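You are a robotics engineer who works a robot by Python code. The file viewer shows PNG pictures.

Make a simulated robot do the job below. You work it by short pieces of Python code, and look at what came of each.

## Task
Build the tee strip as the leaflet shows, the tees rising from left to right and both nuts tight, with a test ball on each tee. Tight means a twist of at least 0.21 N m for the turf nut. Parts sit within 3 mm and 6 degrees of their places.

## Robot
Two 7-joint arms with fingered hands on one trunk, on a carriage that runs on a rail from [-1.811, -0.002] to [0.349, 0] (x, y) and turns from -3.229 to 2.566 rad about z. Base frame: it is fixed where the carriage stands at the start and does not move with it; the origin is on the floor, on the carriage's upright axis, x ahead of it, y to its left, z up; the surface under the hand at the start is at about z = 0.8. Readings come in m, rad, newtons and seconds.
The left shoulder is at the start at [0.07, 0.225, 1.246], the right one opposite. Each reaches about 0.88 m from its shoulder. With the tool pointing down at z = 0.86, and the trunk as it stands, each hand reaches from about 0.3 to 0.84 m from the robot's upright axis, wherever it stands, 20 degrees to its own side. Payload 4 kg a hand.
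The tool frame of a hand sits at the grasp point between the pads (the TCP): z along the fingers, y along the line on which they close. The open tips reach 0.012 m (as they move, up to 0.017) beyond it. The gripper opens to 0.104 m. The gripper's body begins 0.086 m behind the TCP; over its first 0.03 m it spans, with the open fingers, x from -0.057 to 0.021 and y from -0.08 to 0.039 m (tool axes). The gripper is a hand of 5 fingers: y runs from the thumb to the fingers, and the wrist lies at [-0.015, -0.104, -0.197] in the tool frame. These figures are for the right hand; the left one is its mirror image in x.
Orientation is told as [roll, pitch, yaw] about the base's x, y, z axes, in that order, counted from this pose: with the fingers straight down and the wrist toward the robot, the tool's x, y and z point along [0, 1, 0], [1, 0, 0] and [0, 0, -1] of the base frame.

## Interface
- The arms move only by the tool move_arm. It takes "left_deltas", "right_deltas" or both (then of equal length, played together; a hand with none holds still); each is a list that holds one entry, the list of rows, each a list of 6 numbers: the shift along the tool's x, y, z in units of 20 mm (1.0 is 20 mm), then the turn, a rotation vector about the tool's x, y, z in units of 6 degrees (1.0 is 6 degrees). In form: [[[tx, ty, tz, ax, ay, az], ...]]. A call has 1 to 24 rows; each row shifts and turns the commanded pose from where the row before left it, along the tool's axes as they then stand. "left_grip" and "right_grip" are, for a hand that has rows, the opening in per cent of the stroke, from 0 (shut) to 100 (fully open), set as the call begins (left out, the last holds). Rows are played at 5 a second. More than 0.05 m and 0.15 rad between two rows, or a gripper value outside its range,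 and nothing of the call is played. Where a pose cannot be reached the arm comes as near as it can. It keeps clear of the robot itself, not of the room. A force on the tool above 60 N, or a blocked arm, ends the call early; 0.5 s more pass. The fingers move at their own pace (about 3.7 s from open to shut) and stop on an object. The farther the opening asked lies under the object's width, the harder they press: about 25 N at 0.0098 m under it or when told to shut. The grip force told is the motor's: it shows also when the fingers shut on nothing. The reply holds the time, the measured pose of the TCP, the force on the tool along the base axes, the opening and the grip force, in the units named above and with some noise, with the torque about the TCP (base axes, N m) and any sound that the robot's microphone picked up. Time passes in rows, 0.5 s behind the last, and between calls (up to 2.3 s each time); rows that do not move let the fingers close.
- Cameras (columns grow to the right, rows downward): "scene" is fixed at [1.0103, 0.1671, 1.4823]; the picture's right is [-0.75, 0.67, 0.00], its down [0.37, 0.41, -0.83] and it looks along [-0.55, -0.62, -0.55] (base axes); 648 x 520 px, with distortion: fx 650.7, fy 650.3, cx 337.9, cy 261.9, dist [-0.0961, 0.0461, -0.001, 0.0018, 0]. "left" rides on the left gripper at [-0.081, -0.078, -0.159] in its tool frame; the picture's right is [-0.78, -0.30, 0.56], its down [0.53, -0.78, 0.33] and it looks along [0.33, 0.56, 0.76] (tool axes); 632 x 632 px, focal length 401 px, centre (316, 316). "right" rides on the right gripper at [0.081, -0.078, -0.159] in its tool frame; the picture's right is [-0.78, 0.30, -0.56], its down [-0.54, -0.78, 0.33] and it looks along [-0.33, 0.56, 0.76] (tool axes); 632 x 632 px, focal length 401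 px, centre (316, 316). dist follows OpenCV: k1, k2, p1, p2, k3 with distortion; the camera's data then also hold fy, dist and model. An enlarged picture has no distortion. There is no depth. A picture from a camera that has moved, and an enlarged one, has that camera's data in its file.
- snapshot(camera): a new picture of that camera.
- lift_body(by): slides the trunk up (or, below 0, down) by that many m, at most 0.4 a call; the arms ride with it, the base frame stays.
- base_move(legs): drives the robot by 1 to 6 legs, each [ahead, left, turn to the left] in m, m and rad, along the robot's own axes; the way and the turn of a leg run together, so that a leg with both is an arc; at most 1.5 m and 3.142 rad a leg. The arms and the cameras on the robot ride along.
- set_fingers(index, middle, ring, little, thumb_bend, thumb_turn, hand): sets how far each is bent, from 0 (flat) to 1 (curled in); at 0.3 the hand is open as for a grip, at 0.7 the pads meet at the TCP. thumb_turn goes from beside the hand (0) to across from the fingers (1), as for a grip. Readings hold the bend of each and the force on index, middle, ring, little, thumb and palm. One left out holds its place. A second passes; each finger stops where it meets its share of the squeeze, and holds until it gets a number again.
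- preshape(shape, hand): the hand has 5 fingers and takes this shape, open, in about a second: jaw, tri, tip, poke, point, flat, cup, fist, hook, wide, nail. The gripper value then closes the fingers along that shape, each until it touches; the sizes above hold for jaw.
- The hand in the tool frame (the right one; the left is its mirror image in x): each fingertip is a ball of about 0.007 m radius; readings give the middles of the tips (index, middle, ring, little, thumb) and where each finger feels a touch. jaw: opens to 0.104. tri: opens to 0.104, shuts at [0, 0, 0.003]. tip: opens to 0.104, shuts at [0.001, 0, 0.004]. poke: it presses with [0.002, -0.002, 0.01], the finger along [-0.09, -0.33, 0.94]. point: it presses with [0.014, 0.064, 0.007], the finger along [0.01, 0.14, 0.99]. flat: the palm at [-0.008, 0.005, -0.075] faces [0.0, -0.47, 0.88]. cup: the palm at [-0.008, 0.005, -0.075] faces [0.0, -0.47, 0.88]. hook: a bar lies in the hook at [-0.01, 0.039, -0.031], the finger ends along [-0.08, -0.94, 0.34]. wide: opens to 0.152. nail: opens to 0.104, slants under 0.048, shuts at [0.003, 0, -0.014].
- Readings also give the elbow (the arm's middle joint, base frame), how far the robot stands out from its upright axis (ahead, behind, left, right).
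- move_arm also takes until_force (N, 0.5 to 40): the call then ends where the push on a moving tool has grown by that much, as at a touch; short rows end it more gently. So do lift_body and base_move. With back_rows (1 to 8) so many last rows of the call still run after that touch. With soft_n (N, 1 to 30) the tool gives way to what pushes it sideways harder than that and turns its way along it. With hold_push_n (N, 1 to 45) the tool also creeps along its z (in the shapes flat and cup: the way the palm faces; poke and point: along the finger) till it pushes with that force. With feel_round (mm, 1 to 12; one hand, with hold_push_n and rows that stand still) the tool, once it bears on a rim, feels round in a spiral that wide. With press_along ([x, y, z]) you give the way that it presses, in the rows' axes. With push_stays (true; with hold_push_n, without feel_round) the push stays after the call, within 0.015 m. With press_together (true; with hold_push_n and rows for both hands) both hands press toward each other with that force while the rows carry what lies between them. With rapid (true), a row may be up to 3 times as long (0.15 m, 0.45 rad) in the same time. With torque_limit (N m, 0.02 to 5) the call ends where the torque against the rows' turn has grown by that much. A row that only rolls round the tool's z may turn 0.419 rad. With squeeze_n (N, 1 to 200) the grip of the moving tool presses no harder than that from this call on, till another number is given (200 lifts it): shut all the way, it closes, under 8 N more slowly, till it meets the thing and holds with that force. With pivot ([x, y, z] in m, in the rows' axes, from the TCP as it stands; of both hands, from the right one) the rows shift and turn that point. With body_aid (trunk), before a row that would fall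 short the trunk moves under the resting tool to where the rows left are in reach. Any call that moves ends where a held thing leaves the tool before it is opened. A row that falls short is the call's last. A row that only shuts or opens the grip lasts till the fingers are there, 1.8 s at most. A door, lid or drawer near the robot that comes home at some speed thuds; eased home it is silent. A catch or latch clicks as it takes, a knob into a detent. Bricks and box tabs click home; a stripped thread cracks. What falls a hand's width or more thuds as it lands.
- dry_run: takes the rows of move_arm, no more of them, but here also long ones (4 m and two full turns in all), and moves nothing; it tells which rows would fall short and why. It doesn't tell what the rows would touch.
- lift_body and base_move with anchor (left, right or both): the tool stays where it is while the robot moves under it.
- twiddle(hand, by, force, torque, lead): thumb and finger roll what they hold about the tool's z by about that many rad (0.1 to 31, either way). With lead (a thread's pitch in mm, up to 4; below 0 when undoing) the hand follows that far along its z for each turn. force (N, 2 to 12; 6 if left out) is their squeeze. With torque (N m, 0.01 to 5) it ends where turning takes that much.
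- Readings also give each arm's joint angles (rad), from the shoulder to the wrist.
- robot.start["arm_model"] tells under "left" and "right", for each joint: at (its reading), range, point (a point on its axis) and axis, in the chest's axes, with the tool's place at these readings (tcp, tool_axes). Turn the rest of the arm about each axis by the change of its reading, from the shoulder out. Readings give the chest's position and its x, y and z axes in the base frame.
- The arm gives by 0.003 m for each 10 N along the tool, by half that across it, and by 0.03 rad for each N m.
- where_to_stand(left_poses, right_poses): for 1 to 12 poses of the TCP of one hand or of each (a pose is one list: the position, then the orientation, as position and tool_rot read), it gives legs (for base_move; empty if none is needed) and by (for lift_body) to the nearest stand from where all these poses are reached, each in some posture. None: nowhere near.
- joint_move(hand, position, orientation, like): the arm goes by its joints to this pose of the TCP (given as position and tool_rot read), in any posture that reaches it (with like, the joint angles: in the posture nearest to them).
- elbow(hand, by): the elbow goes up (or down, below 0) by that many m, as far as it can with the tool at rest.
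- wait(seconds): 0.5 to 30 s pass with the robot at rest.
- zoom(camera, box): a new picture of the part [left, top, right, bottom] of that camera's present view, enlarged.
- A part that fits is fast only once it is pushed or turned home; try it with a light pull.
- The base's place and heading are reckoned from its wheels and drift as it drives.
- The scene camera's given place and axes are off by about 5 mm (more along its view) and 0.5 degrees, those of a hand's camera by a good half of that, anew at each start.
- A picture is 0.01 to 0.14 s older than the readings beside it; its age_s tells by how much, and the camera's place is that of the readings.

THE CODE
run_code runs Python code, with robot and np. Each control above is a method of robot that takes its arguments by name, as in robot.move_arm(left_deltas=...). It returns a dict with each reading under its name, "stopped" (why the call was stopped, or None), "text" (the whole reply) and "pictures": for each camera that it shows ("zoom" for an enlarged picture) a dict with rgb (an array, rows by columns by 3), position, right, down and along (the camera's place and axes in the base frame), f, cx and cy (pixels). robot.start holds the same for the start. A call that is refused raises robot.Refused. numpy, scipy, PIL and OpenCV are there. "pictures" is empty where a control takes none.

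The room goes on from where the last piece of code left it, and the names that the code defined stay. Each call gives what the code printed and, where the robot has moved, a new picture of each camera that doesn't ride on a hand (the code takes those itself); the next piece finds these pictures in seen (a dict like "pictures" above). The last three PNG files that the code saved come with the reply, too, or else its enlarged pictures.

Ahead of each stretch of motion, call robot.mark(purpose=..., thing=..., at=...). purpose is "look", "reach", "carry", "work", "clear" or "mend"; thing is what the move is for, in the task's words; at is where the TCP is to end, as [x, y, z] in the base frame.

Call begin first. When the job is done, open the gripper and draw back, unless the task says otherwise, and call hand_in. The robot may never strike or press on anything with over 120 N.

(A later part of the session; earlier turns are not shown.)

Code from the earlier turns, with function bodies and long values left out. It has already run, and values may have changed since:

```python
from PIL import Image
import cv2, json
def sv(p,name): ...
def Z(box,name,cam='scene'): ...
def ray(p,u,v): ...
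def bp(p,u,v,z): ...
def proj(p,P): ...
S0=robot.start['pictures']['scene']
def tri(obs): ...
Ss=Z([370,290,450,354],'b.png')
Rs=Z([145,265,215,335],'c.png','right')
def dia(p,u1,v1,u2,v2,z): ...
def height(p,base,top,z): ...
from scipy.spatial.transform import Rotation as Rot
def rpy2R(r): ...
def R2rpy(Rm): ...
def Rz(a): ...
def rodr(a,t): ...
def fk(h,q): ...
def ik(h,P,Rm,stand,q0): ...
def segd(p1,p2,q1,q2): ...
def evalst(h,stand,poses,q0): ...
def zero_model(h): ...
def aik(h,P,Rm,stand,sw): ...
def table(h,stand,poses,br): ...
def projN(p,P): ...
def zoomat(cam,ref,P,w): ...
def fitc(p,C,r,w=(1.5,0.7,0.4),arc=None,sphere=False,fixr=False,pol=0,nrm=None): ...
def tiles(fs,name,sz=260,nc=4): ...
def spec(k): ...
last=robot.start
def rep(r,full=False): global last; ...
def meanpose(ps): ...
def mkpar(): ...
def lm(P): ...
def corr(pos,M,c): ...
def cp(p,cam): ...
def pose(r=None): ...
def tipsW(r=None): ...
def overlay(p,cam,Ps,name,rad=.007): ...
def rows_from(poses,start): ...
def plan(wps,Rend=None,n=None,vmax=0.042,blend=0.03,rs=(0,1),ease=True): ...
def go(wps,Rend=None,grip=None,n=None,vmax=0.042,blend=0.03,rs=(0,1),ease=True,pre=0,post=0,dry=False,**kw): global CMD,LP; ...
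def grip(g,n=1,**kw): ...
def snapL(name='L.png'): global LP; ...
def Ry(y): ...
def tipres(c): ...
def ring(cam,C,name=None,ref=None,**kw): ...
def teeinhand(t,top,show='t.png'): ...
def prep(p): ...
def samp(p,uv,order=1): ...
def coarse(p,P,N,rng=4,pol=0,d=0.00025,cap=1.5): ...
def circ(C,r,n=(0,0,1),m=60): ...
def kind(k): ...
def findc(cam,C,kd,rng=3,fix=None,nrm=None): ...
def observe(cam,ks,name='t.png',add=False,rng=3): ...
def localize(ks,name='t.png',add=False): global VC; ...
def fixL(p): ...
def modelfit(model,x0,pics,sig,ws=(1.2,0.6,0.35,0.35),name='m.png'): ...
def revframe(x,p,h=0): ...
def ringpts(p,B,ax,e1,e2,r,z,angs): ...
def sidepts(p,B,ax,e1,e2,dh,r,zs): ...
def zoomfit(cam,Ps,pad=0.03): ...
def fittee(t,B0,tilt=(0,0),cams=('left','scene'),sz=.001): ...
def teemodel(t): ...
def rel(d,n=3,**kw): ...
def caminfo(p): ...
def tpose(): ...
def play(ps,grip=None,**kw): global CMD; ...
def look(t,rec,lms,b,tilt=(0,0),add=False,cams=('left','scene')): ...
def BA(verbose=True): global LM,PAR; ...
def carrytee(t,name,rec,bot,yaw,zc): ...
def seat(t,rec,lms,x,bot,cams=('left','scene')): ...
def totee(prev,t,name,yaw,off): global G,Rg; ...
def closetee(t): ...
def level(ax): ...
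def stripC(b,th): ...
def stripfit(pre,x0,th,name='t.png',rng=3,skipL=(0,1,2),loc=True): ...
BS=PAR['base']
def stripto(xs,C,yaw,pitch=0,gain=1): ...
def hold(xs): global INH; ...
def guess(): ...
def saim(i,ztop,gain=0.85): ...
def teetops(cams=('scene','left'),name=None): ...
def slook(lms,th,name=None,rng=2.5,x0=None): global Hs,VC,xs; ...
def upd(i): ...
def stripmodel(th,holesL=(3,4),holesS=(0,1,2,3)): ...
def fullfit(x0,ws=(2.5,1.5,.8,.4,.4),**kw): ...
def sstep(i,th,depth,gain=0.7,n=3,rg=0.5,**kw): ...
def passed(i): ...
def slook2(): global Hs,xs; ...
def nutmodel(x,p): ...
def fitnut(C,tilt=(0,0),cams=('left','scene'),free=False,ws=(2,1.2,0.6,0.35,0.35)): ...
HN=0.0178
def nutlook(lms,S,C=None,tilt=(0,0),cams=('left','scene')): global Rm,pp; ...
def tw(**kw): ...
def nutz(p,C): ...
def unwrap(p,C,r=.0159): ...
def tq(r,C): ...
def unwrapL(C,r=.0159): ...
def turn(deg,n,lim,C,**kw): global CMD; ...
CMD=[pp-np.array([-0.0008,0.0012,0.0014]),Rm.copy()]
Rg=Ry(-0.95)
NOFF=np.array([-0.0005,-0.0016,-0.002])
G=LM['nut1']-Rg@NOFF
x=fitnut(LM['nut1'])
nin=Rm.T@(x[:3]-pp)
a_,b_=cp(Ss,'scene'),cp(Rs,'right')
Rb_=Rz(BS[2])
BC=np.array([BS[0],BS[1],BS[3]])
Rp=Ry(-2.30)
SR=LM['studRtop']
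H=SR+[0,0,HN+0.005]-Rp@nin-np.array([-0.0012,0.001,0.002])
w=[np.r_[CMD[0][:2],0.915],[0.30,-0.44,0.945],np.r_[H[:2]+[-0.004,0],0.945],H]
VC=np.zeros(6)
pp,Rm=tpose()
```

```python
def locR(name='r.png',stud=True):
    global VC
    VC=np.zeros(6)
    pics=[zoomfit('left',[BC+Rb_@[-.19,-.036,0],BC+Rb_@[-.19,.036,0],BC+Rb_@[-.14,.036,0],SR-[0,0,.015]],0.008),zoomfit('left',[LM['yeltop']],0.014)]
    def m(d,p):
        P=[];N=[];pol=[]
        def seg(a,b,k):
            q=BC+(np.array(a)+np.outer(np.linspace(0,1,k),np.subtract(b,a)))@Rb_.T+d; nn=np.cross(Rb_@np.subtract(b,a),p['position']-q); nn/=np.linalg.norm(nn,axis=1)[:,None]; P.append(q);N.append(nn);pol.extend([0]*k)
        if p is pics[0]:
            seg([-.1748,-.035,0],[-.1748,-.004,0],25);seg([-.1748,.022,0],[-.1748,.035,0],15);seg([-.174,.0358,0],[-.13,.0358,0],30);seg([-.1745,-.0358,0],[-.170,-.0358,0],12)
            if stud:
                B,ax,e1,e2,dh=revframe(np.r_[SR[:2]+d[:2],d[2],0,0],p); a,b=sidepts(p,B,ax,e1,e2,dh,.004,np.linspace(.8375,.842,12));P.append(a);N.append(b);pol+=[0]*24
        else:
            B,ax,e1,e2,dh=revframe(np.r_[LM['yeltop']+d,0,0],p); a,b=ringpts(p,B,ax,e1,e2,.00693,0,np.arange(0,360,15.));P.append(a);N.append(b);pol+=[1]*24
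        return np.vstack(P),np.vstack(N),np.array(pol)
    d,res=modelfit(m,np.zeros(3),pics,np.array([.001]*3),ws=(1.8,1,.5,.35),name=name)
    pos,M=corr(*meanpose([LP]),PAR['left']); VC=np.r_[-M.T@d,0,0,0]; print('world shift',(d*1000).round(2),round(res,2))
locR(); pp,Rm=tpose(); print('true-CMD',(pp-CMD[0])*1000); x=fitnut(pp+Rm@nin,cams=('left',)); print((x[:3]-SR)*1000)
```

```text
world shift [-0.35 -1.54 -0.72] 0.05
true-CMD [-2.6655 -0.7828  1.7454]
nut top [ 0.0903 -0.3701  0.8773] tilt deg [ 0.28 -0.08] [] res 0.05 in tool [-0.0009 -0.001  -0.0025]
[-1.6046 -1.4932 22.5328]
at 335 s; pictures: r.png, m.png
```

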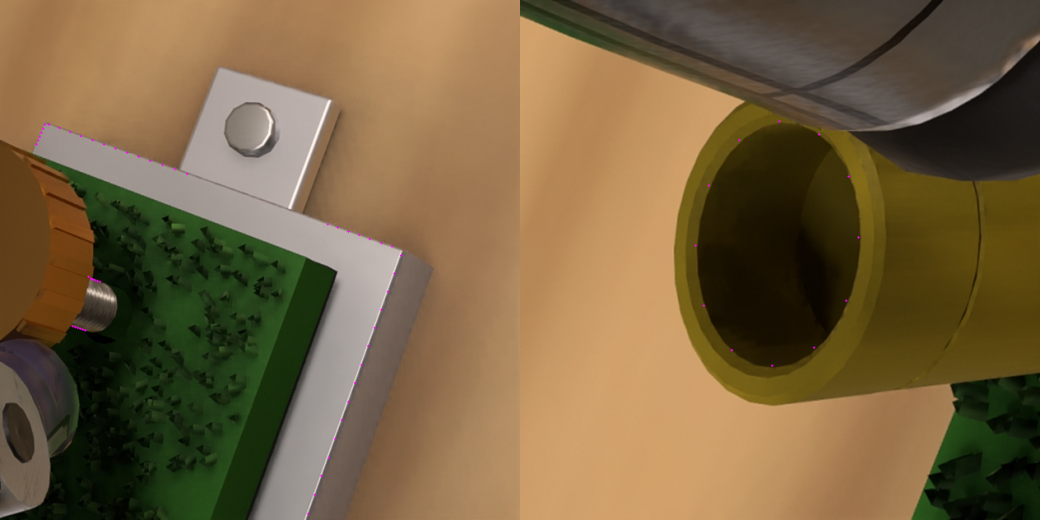

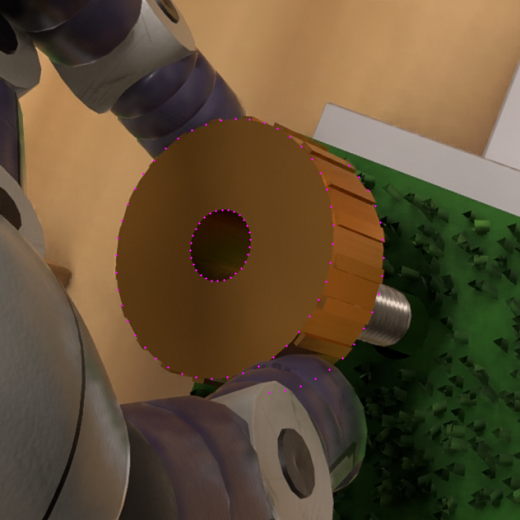

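```python
def lookR(C=None,stud=False):
    global pp,Rm
    snapL(None); locR(None,stud); pp,Rm=tpose(); print('true-CMD',((pp-CMD[0])*1000).round(1)); x=fitnut(pp+Rm@nin if C is None else C,cams=('left',)); print('nut top - stud top mm',((x[:3]-SR)*1000).round(2)); return x
rel([0.0014,0.0011,-0.0035],n=3); x=lookR()
e=(SR-x[:3])[:2]
if np.linalg.norm(e)<0.0012:
    c=CMD[0].copy(); D=(x[2]-SR[2])*1000-4.5
    play([(c+np.r_[e*0.7,-d/1000],None) for d in (0.4,2,4,6.5,9,D-3,D-1.6,D-.6,D+.4,D+1.4,D+2.4,D+3.4)],until_force=2.5)
    x=lookR(); print(last.get('left_touch')); sv(LP,'L.png')
```

```text
time 336.0 | stopped None | position [0.092, -0.3717, 0.8703] | tool_rot [-0.001, -0.001, -2.301] | ft_force [-0.7, 0.0, -0.4] | ft_torque [0.01, 0.02, 0.01] | width 0.0264 | grip_force 9.3 | finger forces [7.6, 0.1, 0.0, 0.0, 7.5, 0.0] | joint angles [0.325, 0.302, -1.182, 1.82, 0.15, -1.065, 0.45]
  rows 3 err mm [-2.4 -2.1  0.7] rot mrad [-0.1  1.4 -1. ]
world shift [ 0.68 -1.68 -0.91] 0.03
true-CMD [-3.2 -0.8  1.2]
nut top [ 0.0912 -0.3692  0.873 ] tilt deg [0.29 0.14] [] res 0.04 in tool [-0.0008 -0.0009 -0.0022]
nut top - stud top mm [-0.7  -0.61 18.23]
time 338.9 | stopped stopped in row 12 (left hand): the force on the tool changed by as much as was asked; the commanded pose now lies on the row's line, as far along as the tool got | position [0.0916, -0.3709, 0.8553] | tool_rot [-0.001, -0.001, -2.3] | ft_force [0.0, -0.4, -2.0] | ft_torque [-0.01, -0.02, 0.02] | width 0.0264 | grip_force 8.6 | finger forces [7.7, 0.0, 0.0, 0.0, 6.8, 0.0] | joint angles [0.312, 0.3, -1.185, 1.785, 0.136, -1.026, 0.449]
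  rows 12 err mm [-3.3 -1.7  2.8] rot mrad [-0.1  1.4 -0. ]
world shift [-0.22 -1.46 -1.59] 0.03
true-CMD [-2.9 -0.3  4.4]
nut top [ 0.0919 -0.3686  0.8588] tilt deg [-0.12  0.16] [] res 0.05 in tool [-0.0006 -0.0006 -0.0019]
nut top - stud top mm [0.04 0.02 4.02]
[[-0.0011, 0.0161, 0.0044], None, None, None, [-0.001, -0.0162, 0.0032]]
at 339 s; pictures: scene, m.png, L.png
```

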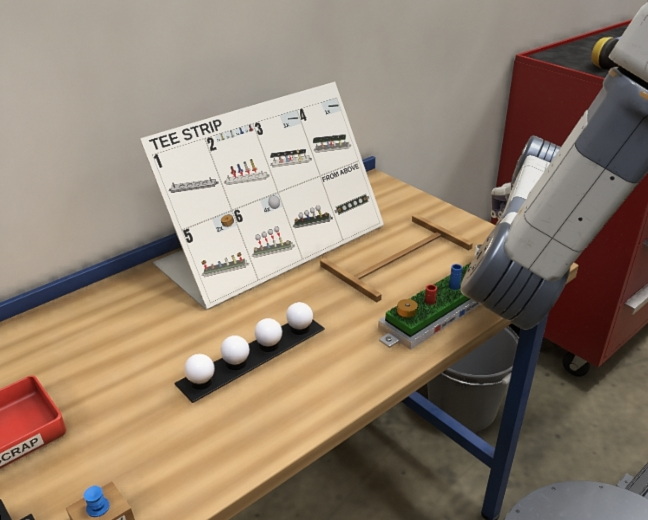

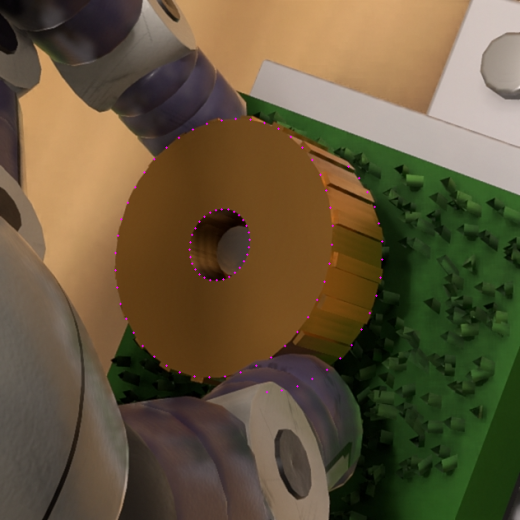

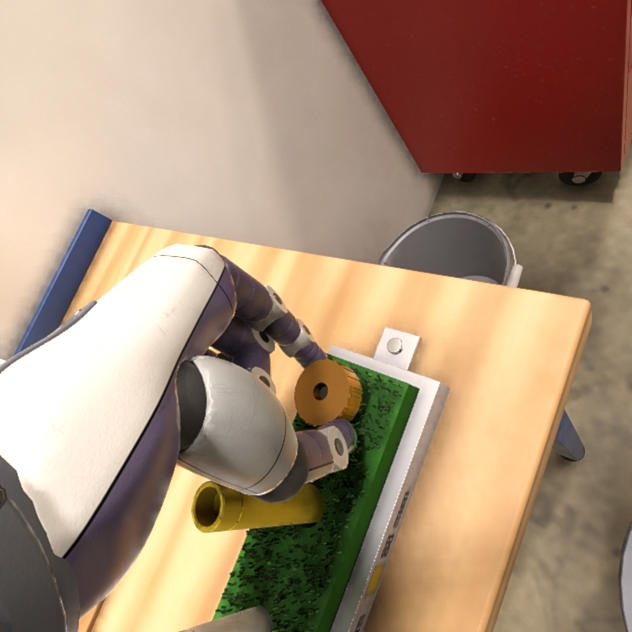

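```python
CMD[0][2]=pp[2]-0.0015
robot.mark(purpose='work',thing='nut',at=[pp[0],pp[1],0.852])
z0=x[2]
r=tw(by=16,force=6,lead=1.35)
x=lookR(C=x[:3]-[0,0,0.0035]); print('mm per rolled rad',(z0-x[2])*1000/r['fingers rolled']); sv(LP,'L.png')
```

```text
time 388.5 | stopped None | position [0.093, -0.3704, 0.8536] | tool_rot [0.001, -0.001, -2.301] | ft_force [-0.1, -0.6, -0.2] | ft_torque [-0.01, -0.01, 0.06] | width 0.0357 | grip_force 0.0 | finger forces [0.0, 0.0, 0.1, 0.1, 0.0, 0.1] | joint angles [0.309, 0.3, -1.185, 1.777, 0.134, -1.018, 0.449]
{'stopped': None, 'time': 388.5, 'fingers rolled': 15.987, 'strokes': 25}
world shift [-1.12 -1.3  -0.47] 0.04
true-CMD [-2.9  0.  -1.3]
nut top [ 0.0919 -0.3685  0.8548] tilt deg [0.04 0.09] [] res 0.03 in tool [-0.0005 -0.0004 -0.0007]
nut top - stud top mm [ 0.02  0.09 -0.01]
mm per rolled rad 0.2519017281954341
at 388 s; pictures: scene, m.png, L.png
```

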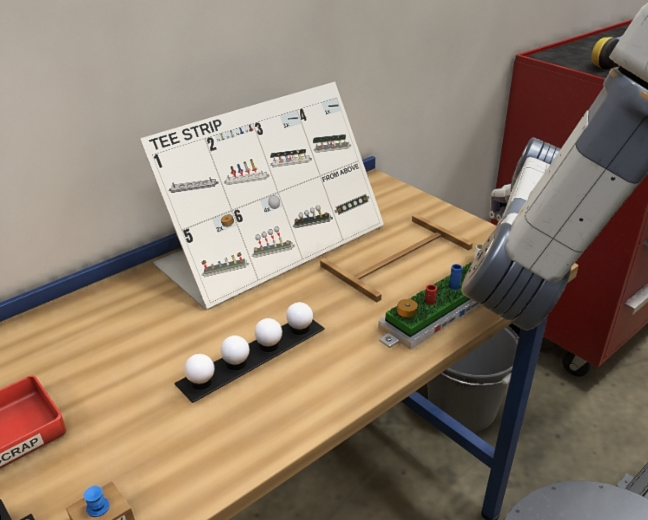

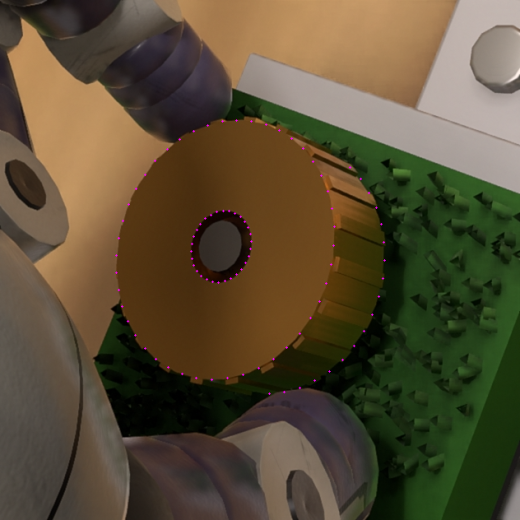

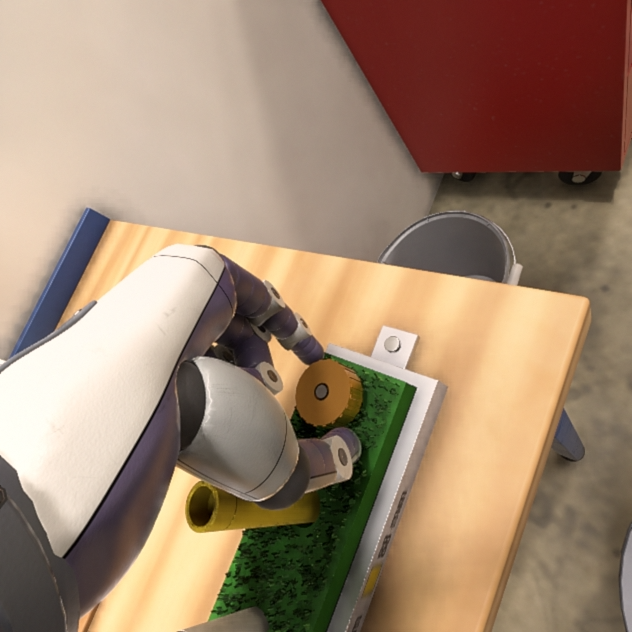

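```python
r=tw(by=3.8,force=6,lead=1.6)
x=lookR(C=x[:3]-[0,0,0.0007]); print(last['left_fingertips'], Rm.T@(LM['yeltop']-pp))
# how close the hand comes to the yellow tee: thumb outline in the hand camera
q=fixL(LP); im=LP['rgb'].copy()
for th,col in ((25,(255,0,0)),(42,(0,255,0)),(58,(0,0,255))):
    for zz_ in (-0.047,-0.02):
        C=pp+Rm@[0.0547*np.cos(np.radians(th)),-0.0547*np.sin(np.radians(th))-0.001,zz_]
        for c in projN(q,circ(C,.009)[0]): cv2.circle(im,(int(c[0]),int(c[1])),1,col,-1)
Image.fromarray(im).save('L.png')
```

```text
time 405.6 | stopped None | position [0.0924, -0.3702, 0.8524] | tool_rot [0.001, -0.001, -2.301] | ft_force [-1.1, -0.2, 0.9] | ft_torque [0.01, 0.03, 0.01] | width 0.032 | grip_force 0.1 | finger forces [0.0, 0.0, 0.0, 0.1, 0.0, 0.0] | joint angles [0.307, 0.298, -1.185, 1.773, 0.133, -1.014, 0.449]
{'stopped': None, 'time': 405.6, 'fingers rolled': 3.77, 'strokes': 7}
world shift [ 0.49 -0.71 -0.43] 0.03
true-CMD [-3.1  0.4 -2.4]
nut top [ 0.0918 -0.3683  0.8542] tilt deg [-0.27 -0.1 ] [] res 0.04 in tool [-0.0002 -0.0004 -0.0012]
nut top - stud top mm [-0.01  0.3  -0.57]
[[-0.0006, 0.0238, 0.005], [0.0081, -0.0023, -0.0515], [0.0248, -0.0064, -0.0584], [0.0364, -0.0068, -0.0648], [0.0008, -0.0254, 0.0023]] [ 0.0409 -0.0365 -0.0461]
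at 406 s; pictures: scene, m.png, L.png
```

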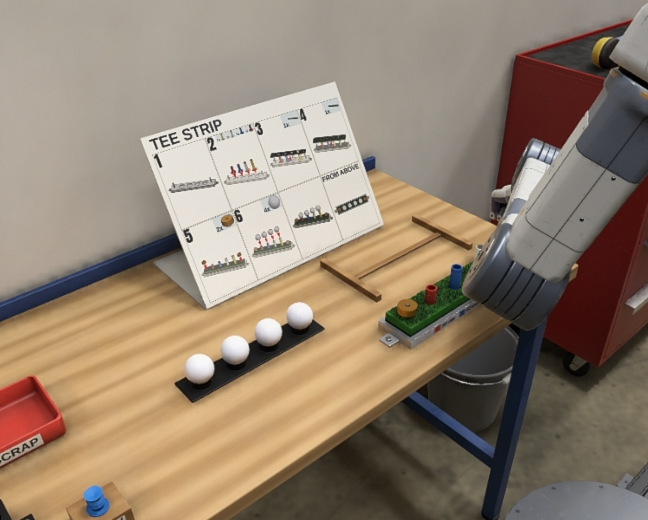

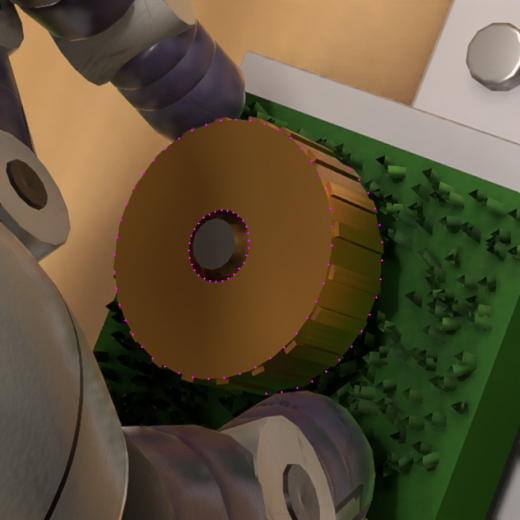

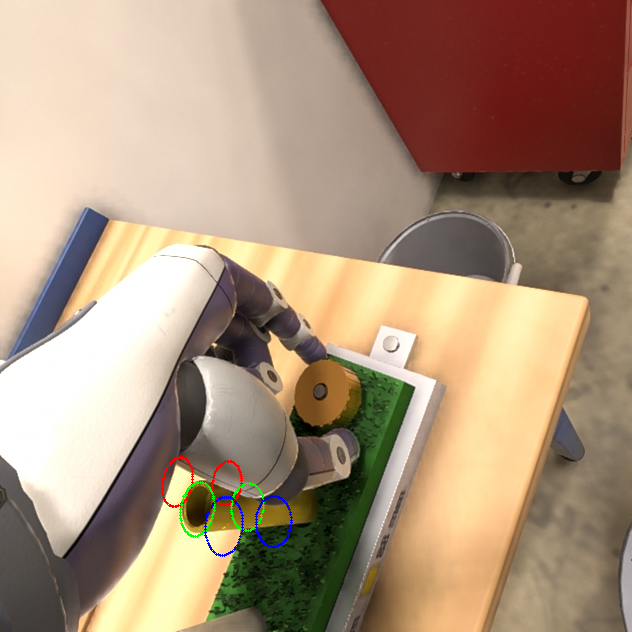

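```python
q=fixL(LP)
def onx0(u,v,x0=0):
    o,d=ray(q,u,v); o=Rm.T@(o-pp); d=Rm.T@d; t=(x0-o[0])/d[0]; return o+d*t,t
for n,(a,b) in dict(IP=((335,432),(335,480)),prox=((308,432),(312,484)),MCP=((297,432),(272,501)),meta=((262,380),(222,484)),base=((205,357),(178,465))).items():
    c,t=onx0((a[0]+b[0])/2,(a[1]+b[1])/2); ang=np.arccos(ray(q,*a)[1]@ray(q,*b)[1]); rad=t*np.sin(ang/2)
    cl=[]
    for th in (30,45,60,70,80):
        T_=np.array([0.0547*np.cos(np.radians(th)),-0.0547*np.sin(np.radians(th))-0.001]); h=max(np.linalg.norm(c[:2]-T_)-.009,0); cl.append(np.hypot(h,max(0,-0.047-c[2]))-rad)
    print(n,c.round(3),round(rad,3),(np.array(cl)*1000).round(0))
print(robot.dry_run(left_deltas=[[[0,0,0,0,0,1]]*6])['text'])
```

```text
IP [ 0.    -0.032 -0.007] 0.009 [29. 21. 13.  9.  6.]
prox [ 0.    -0.034 -0.027] 0.009 [29. 21. 12.  8.  4.]
MCP [ 0.    -0.039 -0.044] 0.012 [28. 18.  8.  3. -2.]
meta [-0.    -0.028 -0.062] 0.017 [24. 18. 12. 10.  8.]
base [ 0.    -0.024 -0.082] 0.015 [37. 33. 29. 28. 27.]
every row is in reach
left fingertips at the last pose, as now bent (base frame): [[0.068, -0.375, 0.847], [0.097, -0.379, 0.903], [0.103, -0.395, 0.911], [0.107, -0.405, 0.917], [0.117, -0.367, 0.849]]
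at 406 s; pictures: scene
```

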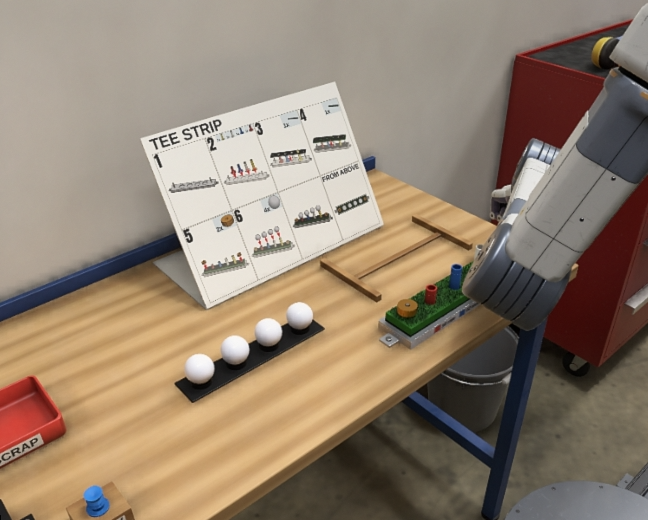

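```python
CMD[0][2]=pp[2]-0.0015; NCR=x[:3].copy()
def unwrapL(C,r=.0159):
    p=zoomfit('left',[C-[0,0,.006]],0.024)
    a=np.radians(np.arange(10,175,0.2)); z=np.linspace(0.001,-0.013,70)
    P=C+np.stack([r*np.cos(a)[None]+0*z[:,None],r*np.sin(a)[None]+0*z[:,None],z[:,None]+0*a[None]],-1); uv=projN(p,P.reshape(-1,3)).reshape(len(z),-1,2).astype(np.float32)
    return (255*(cv2.remap(p['rgb'],uv[...,0],uv[...,1],cv2.INTER_CUBIC)/255.)**0.7).astype(np.uint8)
U=[unwrapL(x[:3])]
def strokeR(pre):
    global x
    off=pp-CMD[0]; Q=Ry(-np.radians(90+30.5))
    go([NCR-Q@np.array([0.0002,-0.001,-0.0022])-off],Q,grip=36,n=3 if not pre else 6,pre=pre)
    x=lookR(C=NCR); e=Rm.T@(x[:3]-pp)-np.array([0.0002,-0.001,-0.0022])
    play([(CMD[0]+Rm@e*0.7,None)]*8,grip=0,squeeze_n=200)
    x=lookR(C=NCR); t0=tq(last,NCR); print('base torque',t0)
    r=turn(5.9,6,float(np.clip(0.28-t0,0.15,0.38)),NCR)
    x=lookR(C=NCR); print('torque on axis',tq(r,NCR)); U.append(unwrapL(x[:3])); Image.fromarray(np.vstack(U)).resize((1240,140*len(U))).save('a.png'); sv(LP,'L.png')
strokeR(0)
```

```text
time 406.6 | stopped None | position [0.0917, -0.3696, 0.8514] | tool_rot [-0.003, -0.001, -2.101] | ft_force [0.1, 0.1, 1.2] | ft_torque [-0.01, 0.0, 0.04] | width 0.0334 | grip_force 0.1 | finger forces [0.1, 0.0, 0.0, 0.1, 0.1, 0.0] | joint angles [0.222, 0.243, -1.129, 1.773, -0.045, -1.096, 0.609]
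  rows 3 err mm [-2.6 -0.1  0.9] rot mrad [0.7 3.1 2.1]
world shift [-0.34 -1.62 -0.4 ] 0.03
true-CMD [-2.3 -0.2  1.5]
nut top [ 0.0918 -0.3685  0.854 ] tilt deg [-0.11 -0.02] [] res 0.04 in tool [-0.0007 -0.0009 -0.002 ]
nut top - stud top mm [-0.01  0.14 -0.77]
time 408.8 | stopped None | position [0.0913, -0.3711, 0.8511] | tool_rot [-0.001, -0.001, -2.103] | ft_force [0.4, -0.9, 0.1] | ft_torque [-0.01, -0.01, 0.03] | width 0.0206 | grip_force 25.5 | finger forces [24.0, 0.1, 0.0, 0.1, 23.3, 0.0] | joint angles [0.222, 0.241, -1.131, 1.773, -0.047, -1.096, 0.609]
  rows 8 err mm [-2.4 -1.9  0.7] rot mrad [-0.4  1.4  0.1]
world shift [ 0.41 -1.4  -0.93] 0.02
true-CMD [-2.3 -0.2  1. ]
nut top [ 0.0919 -0.3685  0.854 ] tilt deg [-0.09  0.02] [] res 0.04 in tool [-0.0001 -0.001  -0.0026]
nut top - stud top mm [-0.    0.14 -0.85]
base torque 0.03084436640330612
time 411.5 | stopped None | position [0.0917, -0.3704, 0.8504] | tool_rot [0.001, -0.001, -2.722] | ft_force [1.4, 0.3, -0.8] | ft_torque [-0.04, 0.02, 0.03] | width 0.0205 | grip_force 25.3 | finger forces [24.1, 0.0, 0.0, 0.1, 25.0, 0.0] | joint angles [0.522, 0.365, -1.339, 1.707, 0.567, -0.852, 0.038]
turned deg 35.5 [0.0005, 0.0187, 0.0038] [-0.0002, -0.0202, 0.0032] [[0.0007, 0.0158, 0.0038], None, None, None, [-0.0005, -0.0163, 0.0039]] []
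world shift [-0.97 -1.15  0.34] 0.04
true-CMD [-2.5  0.2  0.6]
nut top [ 0.0919 -0.3686  0.8537] tilt deg [0.12 0.15] [] res 0.04 in tool [ 0.0006 -0.0011 -0.0027]
nut top - stud top mm [ 0.02  0.04 -1.12]
torque on axis 0.029916431670990028
at 411 s; pictures: scene, m.png, a.png, L.png
```

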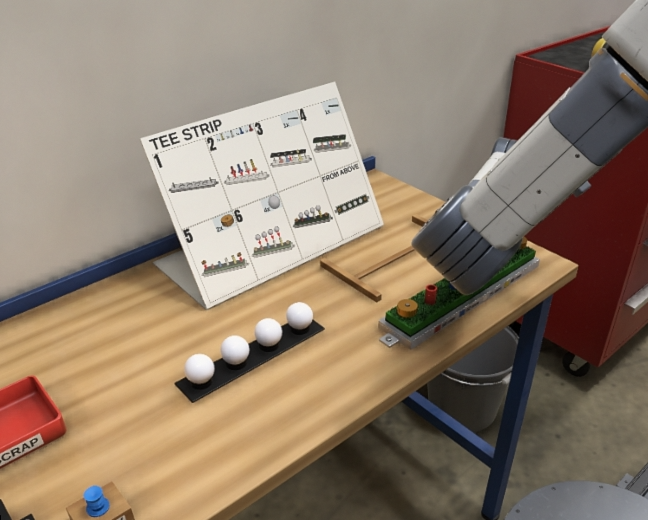

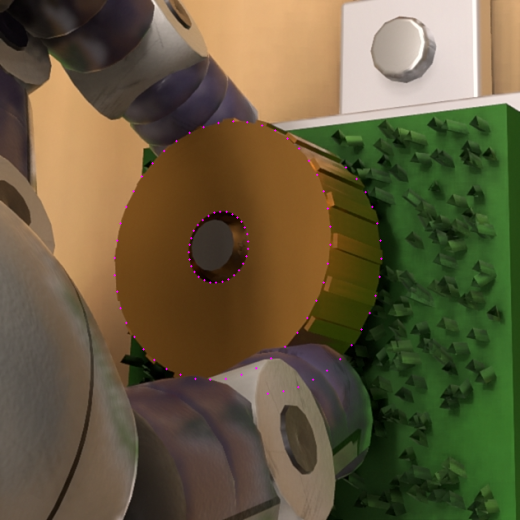

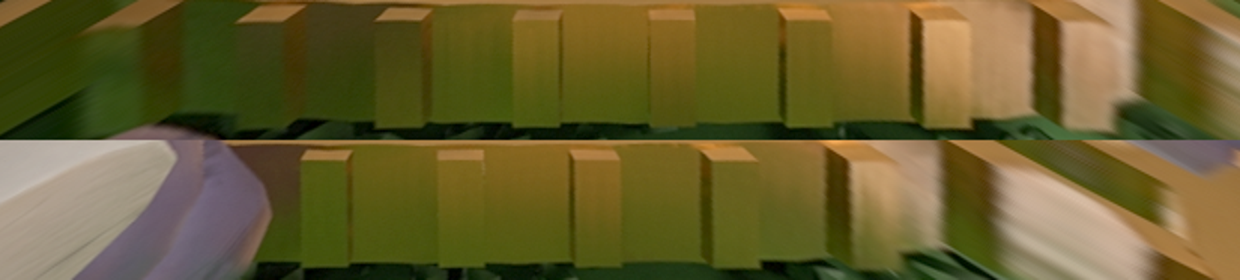

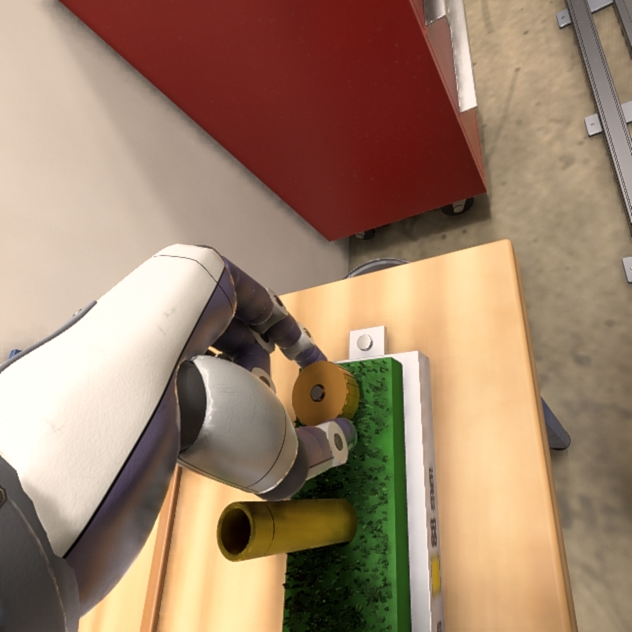

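```python
print(last['left_elbow'])
strokeR(1)
```

```text
[0.4842, -0.209, 1.0899]
time 414.0 | stopped None | position [0.0896, -0.3711, 0.8513] | tool_rot [-0.004, 0.002, -2.107] | ft_force [-0.3, 0.1, -0.3] | ft_torque [0.03, 0.02, 0.02] | width 0.038 | grip_force 0.0 | finger forces [0.1, 0.0, 0.0, 0.1, 0.1, 0.1] | joint angles [0.227, 0.237, -1.133, 1.768, -0.04, -1.098, 0.606]
  rows 7 err mm [-4.1 -1.8 -0.1] rot mrad [ 3.8  2.4 -3.9]
world shift [ 0.78 -0.26  0.27] 0.04
true-CMD [-3.5 -1.   0.2]
nut top [ 0.0919 -0.3685  0.854 ] tilt deg [-0.03  0.09] [] res 0.03 in tool [ 0.0005 -0.0025 -0.0023]
nut top - stud top mm [ 0.02  0.12 -0.85]
time 416.1 | stopped None | position [0.0914, -0.3701, 0.8505] | tool_rot [-0.003, 0.002, -2.1] | ft_force [-1.3, -0.1, 0.6] | ft_torque [0.0, 0.0, -0.04] | width 0.025 | grip_force 11.9 | finger forces [9.7, 0.0, 0.0, 0.0, 8.9, 0.1] | joint angles [0.222, 0.239, -1.131, 1.773, -0.047, -1.1, 0.611]
  rows 8 err mm [-3.  -1.6 -1. ] rot mrad [3.2 1.6 3.1]
world shift [-0.2  -2.31 -0.57] 0.03
true-CMD [-3.8 -1.   0.3]
nut top [ 0.0919 -0.3686  0.8537] tilt deg [-0.14  0.2 ] [] res 0.04 in tool [ 0.0007 -0.0015 -0.0019]
nut top - stud top mm [ 0.03  0.03 -1.1 ]
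base torque -0.04144410087861135
time 417.8 | stopped None | position [0.0907, -0.3701, 0.8515] | tool_rot [-0.002, -0.001, -2.718] | ft_force [-1.6, -1.9, -1.2] | ft_torque [-0.02, -0.02, 0.14] | width 0.022 | grip_force 24.9 | finger forces [23.6, 0.0, 0.0, 0.0, 20.7, 0.0] | joint angles [0.518, 0.367, -1.332, 1.707, 0.572, -0.85, 0.035]
turned deg 35.4 [-0.0003, 0.0189, 0.0035] [-0.0043, -0.02, 0.0033] [[0.0003, 0.0154, 0.0044], None, None, None, [-0.0031, -0.0141, 0.0036]] []
world shift [ 0.52 -1.34 -1.2 ] 0.04
true-CMD [-2.9 -1.6  0.4]
nut top [ 0.0917 -0.3687  0.8534] tilt deg [-0.19  0.26] [] res 0.04 in tool [-0.0001 -0.0008 -0.0015]
nut top - stud top mm [-0.12 -0.12 -1.44]
torque on axis 0.14014343911392096
at 418 s; pictures: scene, m.png, a.png, L.png
```

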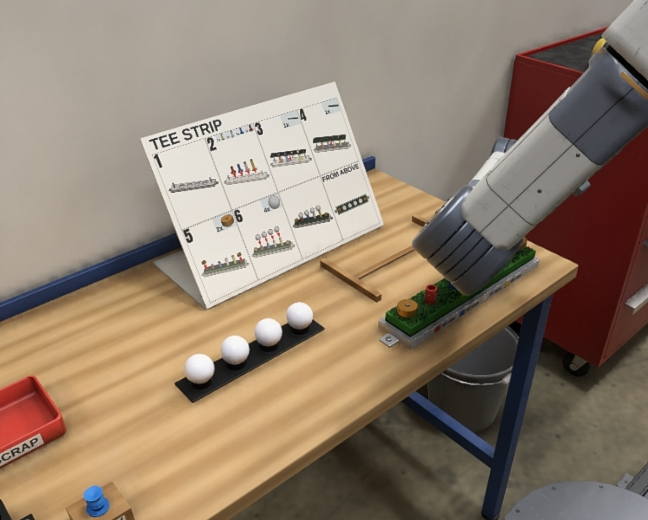

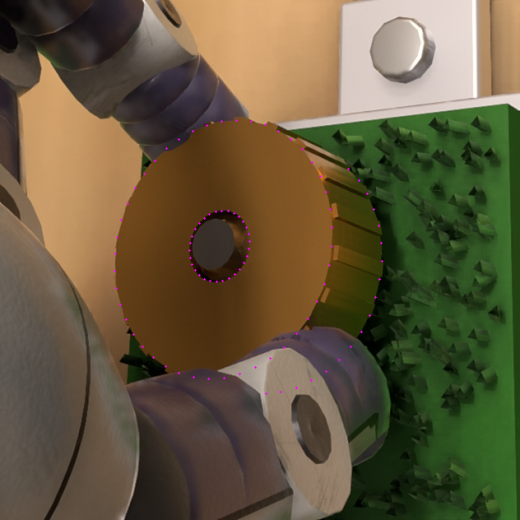

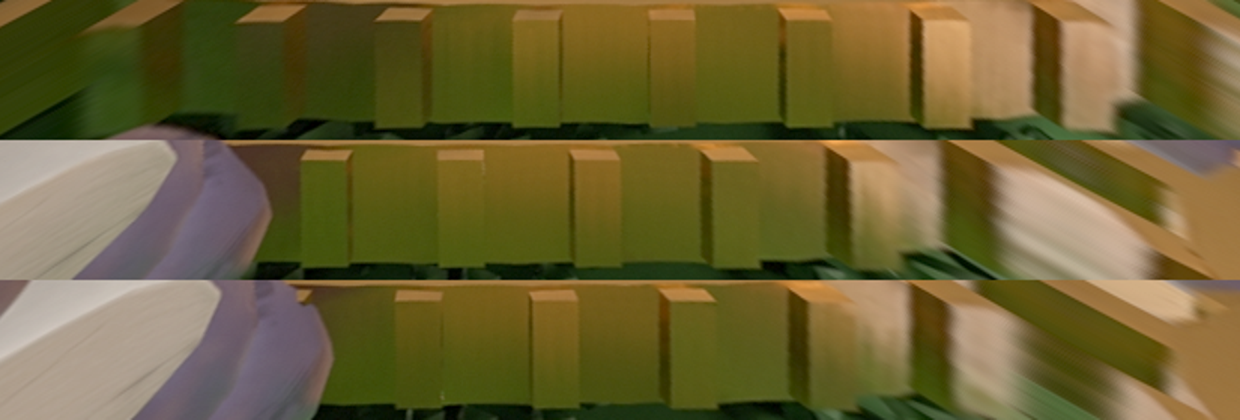

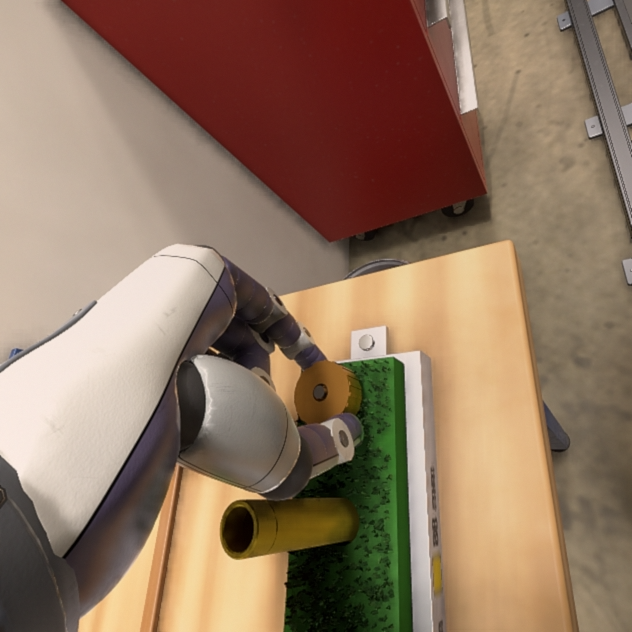

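```python
def strokeR(pre,target=0.28):
    global x
    off=np.array([-0.003,-0.0009,0.0005]); Q=Ry(-np.radians(90+30.5))
    go([NCR-Q@np.array([0.0004,-0.001,-0.0024])-off],Q,grip=34,n=6,pre=pre)
    x=lookR(C=NCR); e=Rm.T@(x[:3]-pp)-np.array([0.0004,-0.001,-0.0024])
    play([(CMD[0]+Rm@e*0.6,None)]*9,grip=0,squeeze_n=200)
    if last['left_finger forces'][4]<20: grip(0,n=2)
    x=lookR(C=NCR); t0=tq(last,NCR); print('base torque',t0)
    r=turn(5.9,6,float(np.clip(target-t0,0.15,0.38)),NCR)
    x=lookR(C=NCR); print('torque on axis',tq(r,NCR)); U.append(unwrapL(x[:3])); Image.fromarray(np.vstack(U)).resize((1240,140*len(U))).save('a.png'); sv(LP,'L.png')
NCR[2]-=0.0003
strokeR(1)
```

```text
time 420.3 | stopped None | position [0.091, -0.37, 0.8519] | tool_rot [-0.001, 0.003, -2.103] | ft_force [0.9, 1.0, 0.3] | ft_torque [-0.02, 0.0, -0.01] | width 0.0352 | grip_force 0.0 | finger forces [0.1, 0.1, 0.1, 0.0, 0.0, 0.0] | joint angles [0.22, 0.239, -1.127, 1.773, -0.044, -1.098, 0.606]
  rows 7 err mm [-3.  -1.9  0.9] rot mrad [ 3.1 -0.7  0.1]
world shift [-0.98 -0.8  -0.85] 0.02
true-CMD [-2.5 -1.5  1.4]
nut top [ 0.0918 -0.3684  0.8541] tilt deg [-0.11 -0.06] [] res 0.05 in tool [-0.0003 -0.0012 -0.0016]
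nut top - stud top mm [-0.04  0.2  -0.74]
time 422.9 | stopped None | position [0.0915, -0.3704, 0.8512] | tool_rot [-0.001, 0.002, -2.105] | ft_force [0.7, -1.3, 0.9] | ft_torque [-0.01, 0.04, 0.01] | width 0.0214 | grip_force 24.9 | finger forces [23.8, 0.1, 0.0, 0.1, 23.6, 0.1] | joint angles [0.218, 0.239, -1.129, 1.772, -0.047, -1.096, 0.606]
  rows 9 err mm [-2.2 -2.7  0.6] rot mrad [ 2.2 -0.2 -1.9]
world shift [-0.14 -0.83 -1.12] 0.02
true-CMD [-2.8 -1.2  1.5]
nut top [ 0.0918 -0.3686  0.8537] tilt deg [-0.54 -0.35] [] res 0.04 in tool [ 0.0006 -0.0008 -0.0017]
nut top - stud top mm [-0.01  0.07 -1.07]
base torque 0.011715153373627815
time 425.5 | stopped stopped in row 6 (left hand): the torque grew by the amount asked; the commanded pose is now the measured one | position [0.0917, -0.3708, 0.8515] | tool_rot [0.002, -0.002, -2.617] | ft_force [0.1, -1.0, -0.1] | ft_torque [-0.06, 0.0, 0.26] | width 0.0214 | grip_force 25.2 | finger forces [25.4, 0.0, 0.0, 0.0, 24.8, 0.0] | joint angles [0.464, 0.358, -1.293, 1.73, 0.454, -0.881, 0.145]
turned deg 29.3 [-0.0002, 0.0191, 0.0047] [-0.0022, -0.0204, 0.0037] [[0.0015, 0.0154, 0.004], None, None, None, [-0.0007, -0.0143, 0.0022]] ['stopped in row 6 (left hand): the torque grew by the amount asked; the commanded pose is now the measured one']
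world shift [ 1.12 -1.75 -0.39] 0.03
true-CMD [-1.9 -2.   1.5]
nut top [ 0.0919 -0.3686  0.8536] tilt deg [-0.31  0.14] [] res 0.04 in tool [-0.0004 -0.0005 -0.0016]
nut top - stud top mm [ 0.03  0.05 -1.18]
torque on axis 0.26029421560440835
at 426 s; pictures: scene, m.png, a.png, L.png
```

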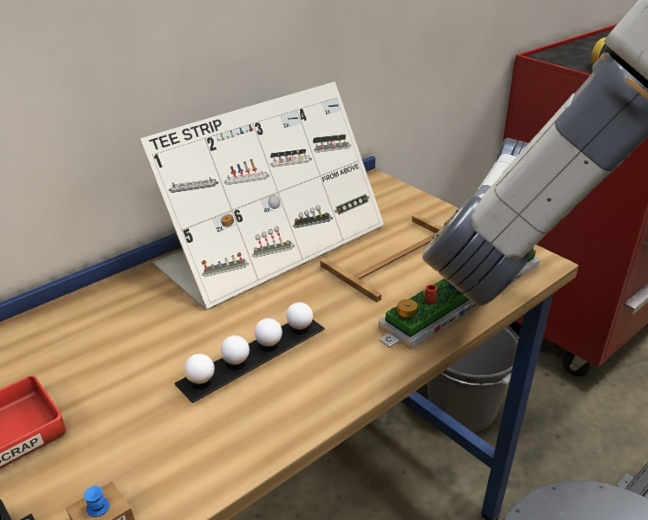

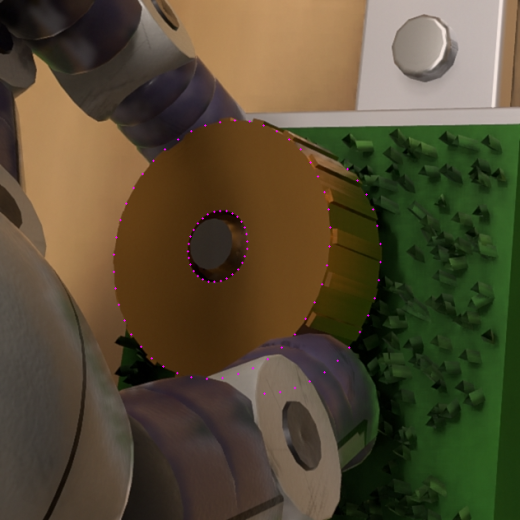

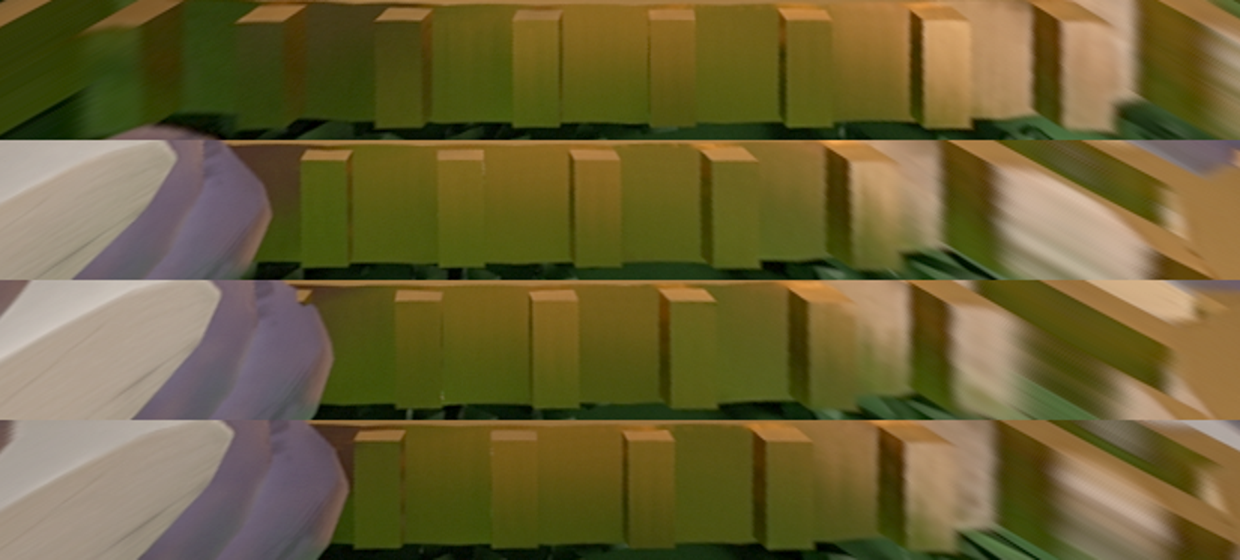

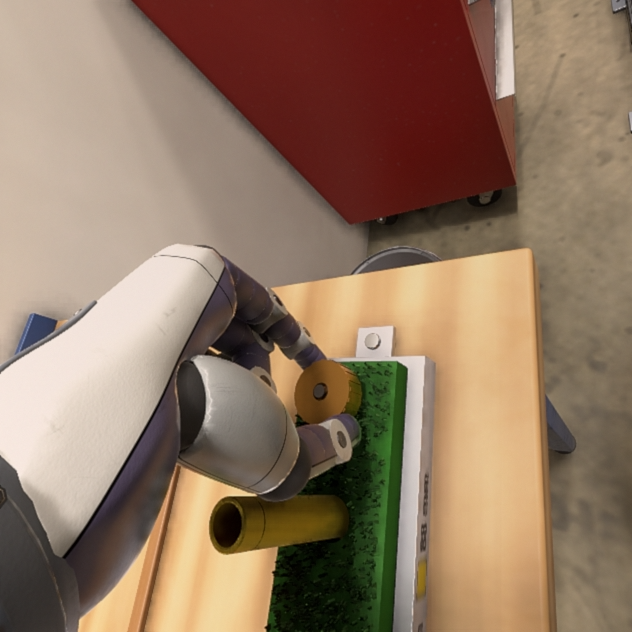

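```python
CMD=[pp-np.array([-0.0025,-0.001,0.001]),Rz(-0.008)@Rm]
r=turn(6,1,None,NCR)
x=lookR(C=NCR); print('torque on axis',tq(r,NCR)); U.append(unwrapL(x[:3])); Image.fromarray(np.vstack(U[-2:])).resize((1240,280)).save('a.png')
```

```text
time 426.2 | stopped None | position [0.0918, -0.3709, 0.8515] | tool_rot [0.004, -0.007, -2.715] | ft_force [-0.8, 0.9, 0.3] | ft_torque [0.0, -0.01, 0.34] | width 0.0216 | grip_force 25.1 | finger forces [26.1, 0.1, 0.1, 0.0, 26.1, 0.0] | joint angles [0.515, 0.368, -1.332, 1.71, 0.562, -0.848, 0.038]
turned deg 5.6 [-0.0002, 0.0191, 0.0047] [-0.0035, -0.0202, 0.0027] [[-0.0008, 0.0162, 0.0044], None, None, None, [-0.0006, -0.0161, 0.0018]] []
world shift [-0.63 -1.97 -0.38] 0.02
true-CMD [-2.5 -1.1  0.8]
nut top [ 0.0918 -0.3687  0.8535] tilt deg [-0.24  0.11] [] res 0.05 in tool [-0.0004 -0.0005 -0.0016]
nut top - stud top mm [-0.03 -0.04 -1.34]
torque on axis 0.33900372844393245
at 426 s; pictures: scene, m.png, a.png
```

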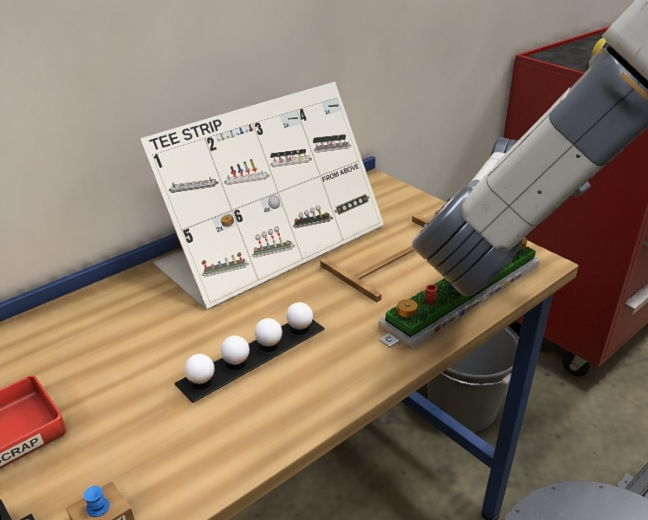

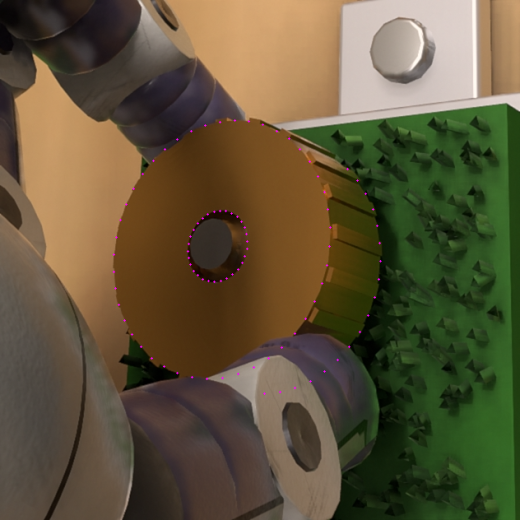

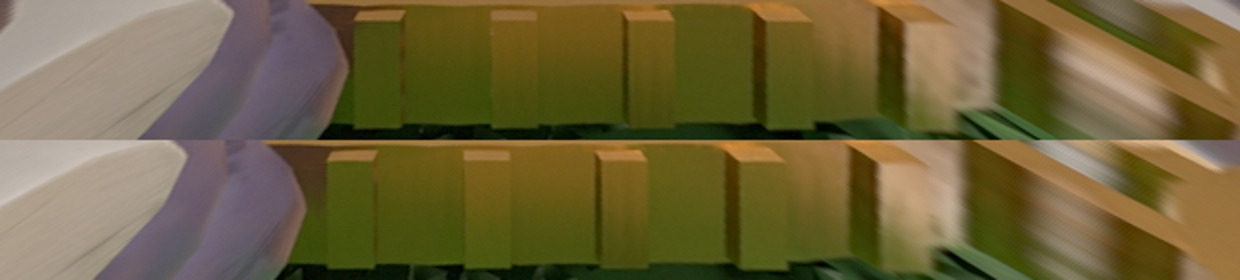

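```python
robot.mark(purpose='clear',thing='nut',at=(CMD[0]+[0,0,0.08]).tolist())
grip(35); print(Rot.from_matrix(pose()[1]@CMD[1].T).as_rotvec())
CMD[0]+=np.array([-0.0015,-0.0015,-0.0005])
BOFF=np.array([0.0003,-0.0012,0.003]); Rg=Ry(-1.3); G=LM['ball1']-Rg@BOFF
robot.mark(purpose='reach',thing='test ball',at=G.tolist())
w=[np.r_[CMD[0][:2]+[-0.002,0],0.945],[0.45,-0.44,0.935],G+[0,0,0.06]]
print(np.array([np.r_[p,R2rpy(Q)[2]] for p,Q in plan(w,Rg,blend=0.03,rs=(0.0,0.95))][:7]).round(3))
go(w,Rg,blend=0.03,rs=(0.0,0.95))
rep(robot.preshape(shape='tri',hand='left'))
snapL(); localize(['ball1','ball2','ball3'],name=None); pp,Rm=tpose(); print('true-CMD',(pp-CMD[0])*1000,Rot.from_matrix(Rm@CMD[1].T).as_rotvec()); teetops(('scene',))
sv(zoomat('scene',S0,BC+[0,0,.03],190),'a.png')
```

```text
time 427.6 | stopped None | position [0.0918, -0.3709, 0.8514] | tool_rot [0.002, -0.002, -2.727] | ft_force [-0.4, -0.4, 0.6] | ft_torque [-0.03, 0.0, 0.0] | width 0.0369 | grip_force 0.1 | finger forces [0.0, 0.1, 0.0, 0.0, 0.1, 0.1] | joint angles [0.522, 0.368, -1.335, 1.707, 0.574, -0.845, 0.026]
  tips [[-0.0004, 0.0257, 0.004], [0.0095, -0.004, -0.0486], [0.0257, -0.0066, -0.0564], [0.0367, -0.007, -0.063], [0.0001, -0.0267, 0.0031]]
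[ 0.0022 -0.0006  0.0035]
[[ 0.092 -0.37   0.858 -2.714]
 [ 0.092 -0.37   0.875 -2.678]
 [ 0.091 -0.37   0.901 -2.624]
 [ 0.096 -0.371  0.934 -2.55 ]
 [ 0.133 -0.378  0.944 -2.462]
 [ 0.174 -0.386  0.943 -2.374]
 [ 0.214 -0.394  0.942 -2.286]]
time 432.2 | stopped None | position [0.6992, -0.4857, 0.8912] | tool_rot [-0.002, 0.0, -1.306] | ft_force [0.2, -1.2, 0.0] | ft_torque [0.0, -0.01, 0.02] | width 0.0369 | grip_force 0.0 | finger forces [0.1, 0.2, 0.0, 0.0, 0.0, 0.1] | joint angles [0.33, 1.145, -0.74, 1.372, 0.885, -0.546, 0.522]
  rows 21 err mm [-0.6 -1.3 -1.9] rot mrad [-0.5  1.9 -6. ]
time 433.1 | stopped None | position [0.6991, -0.4856, 0.8911] | tool_rot [-0.002, 0.0, -1.304] | ft_force [0.4, -0.6, -0.7] | ft_torque [0.01, 0.0, -0.06] | width 0.1018 | grip_force 0.0 | finger forces [0.1, 0.0, 0.1, 0.0, 0.0, 0.0] | joint angles [0.328, 1.145, -0.738, 1.374, 0.88, -0.546, 0.525]
ball1 [-0.7  0.2] 42.81 0.02 ok; ball2 [-0.6  0.2] 42.84 0.02 ok; ball3 [-0.6  0.2] 42.85 0.02 NO; 
localized on 2 res [0.01 0.01] tcp true-read mm [-0.5  1.1  1.5] rot [ 0.8 -2.9  0.2]
true-CMD [-1.2937 -0.0999 -0.4738] [ 0.0003 -0.0009 -0.0038]
at 433 s; pictures: scene, L.png, a.png
```

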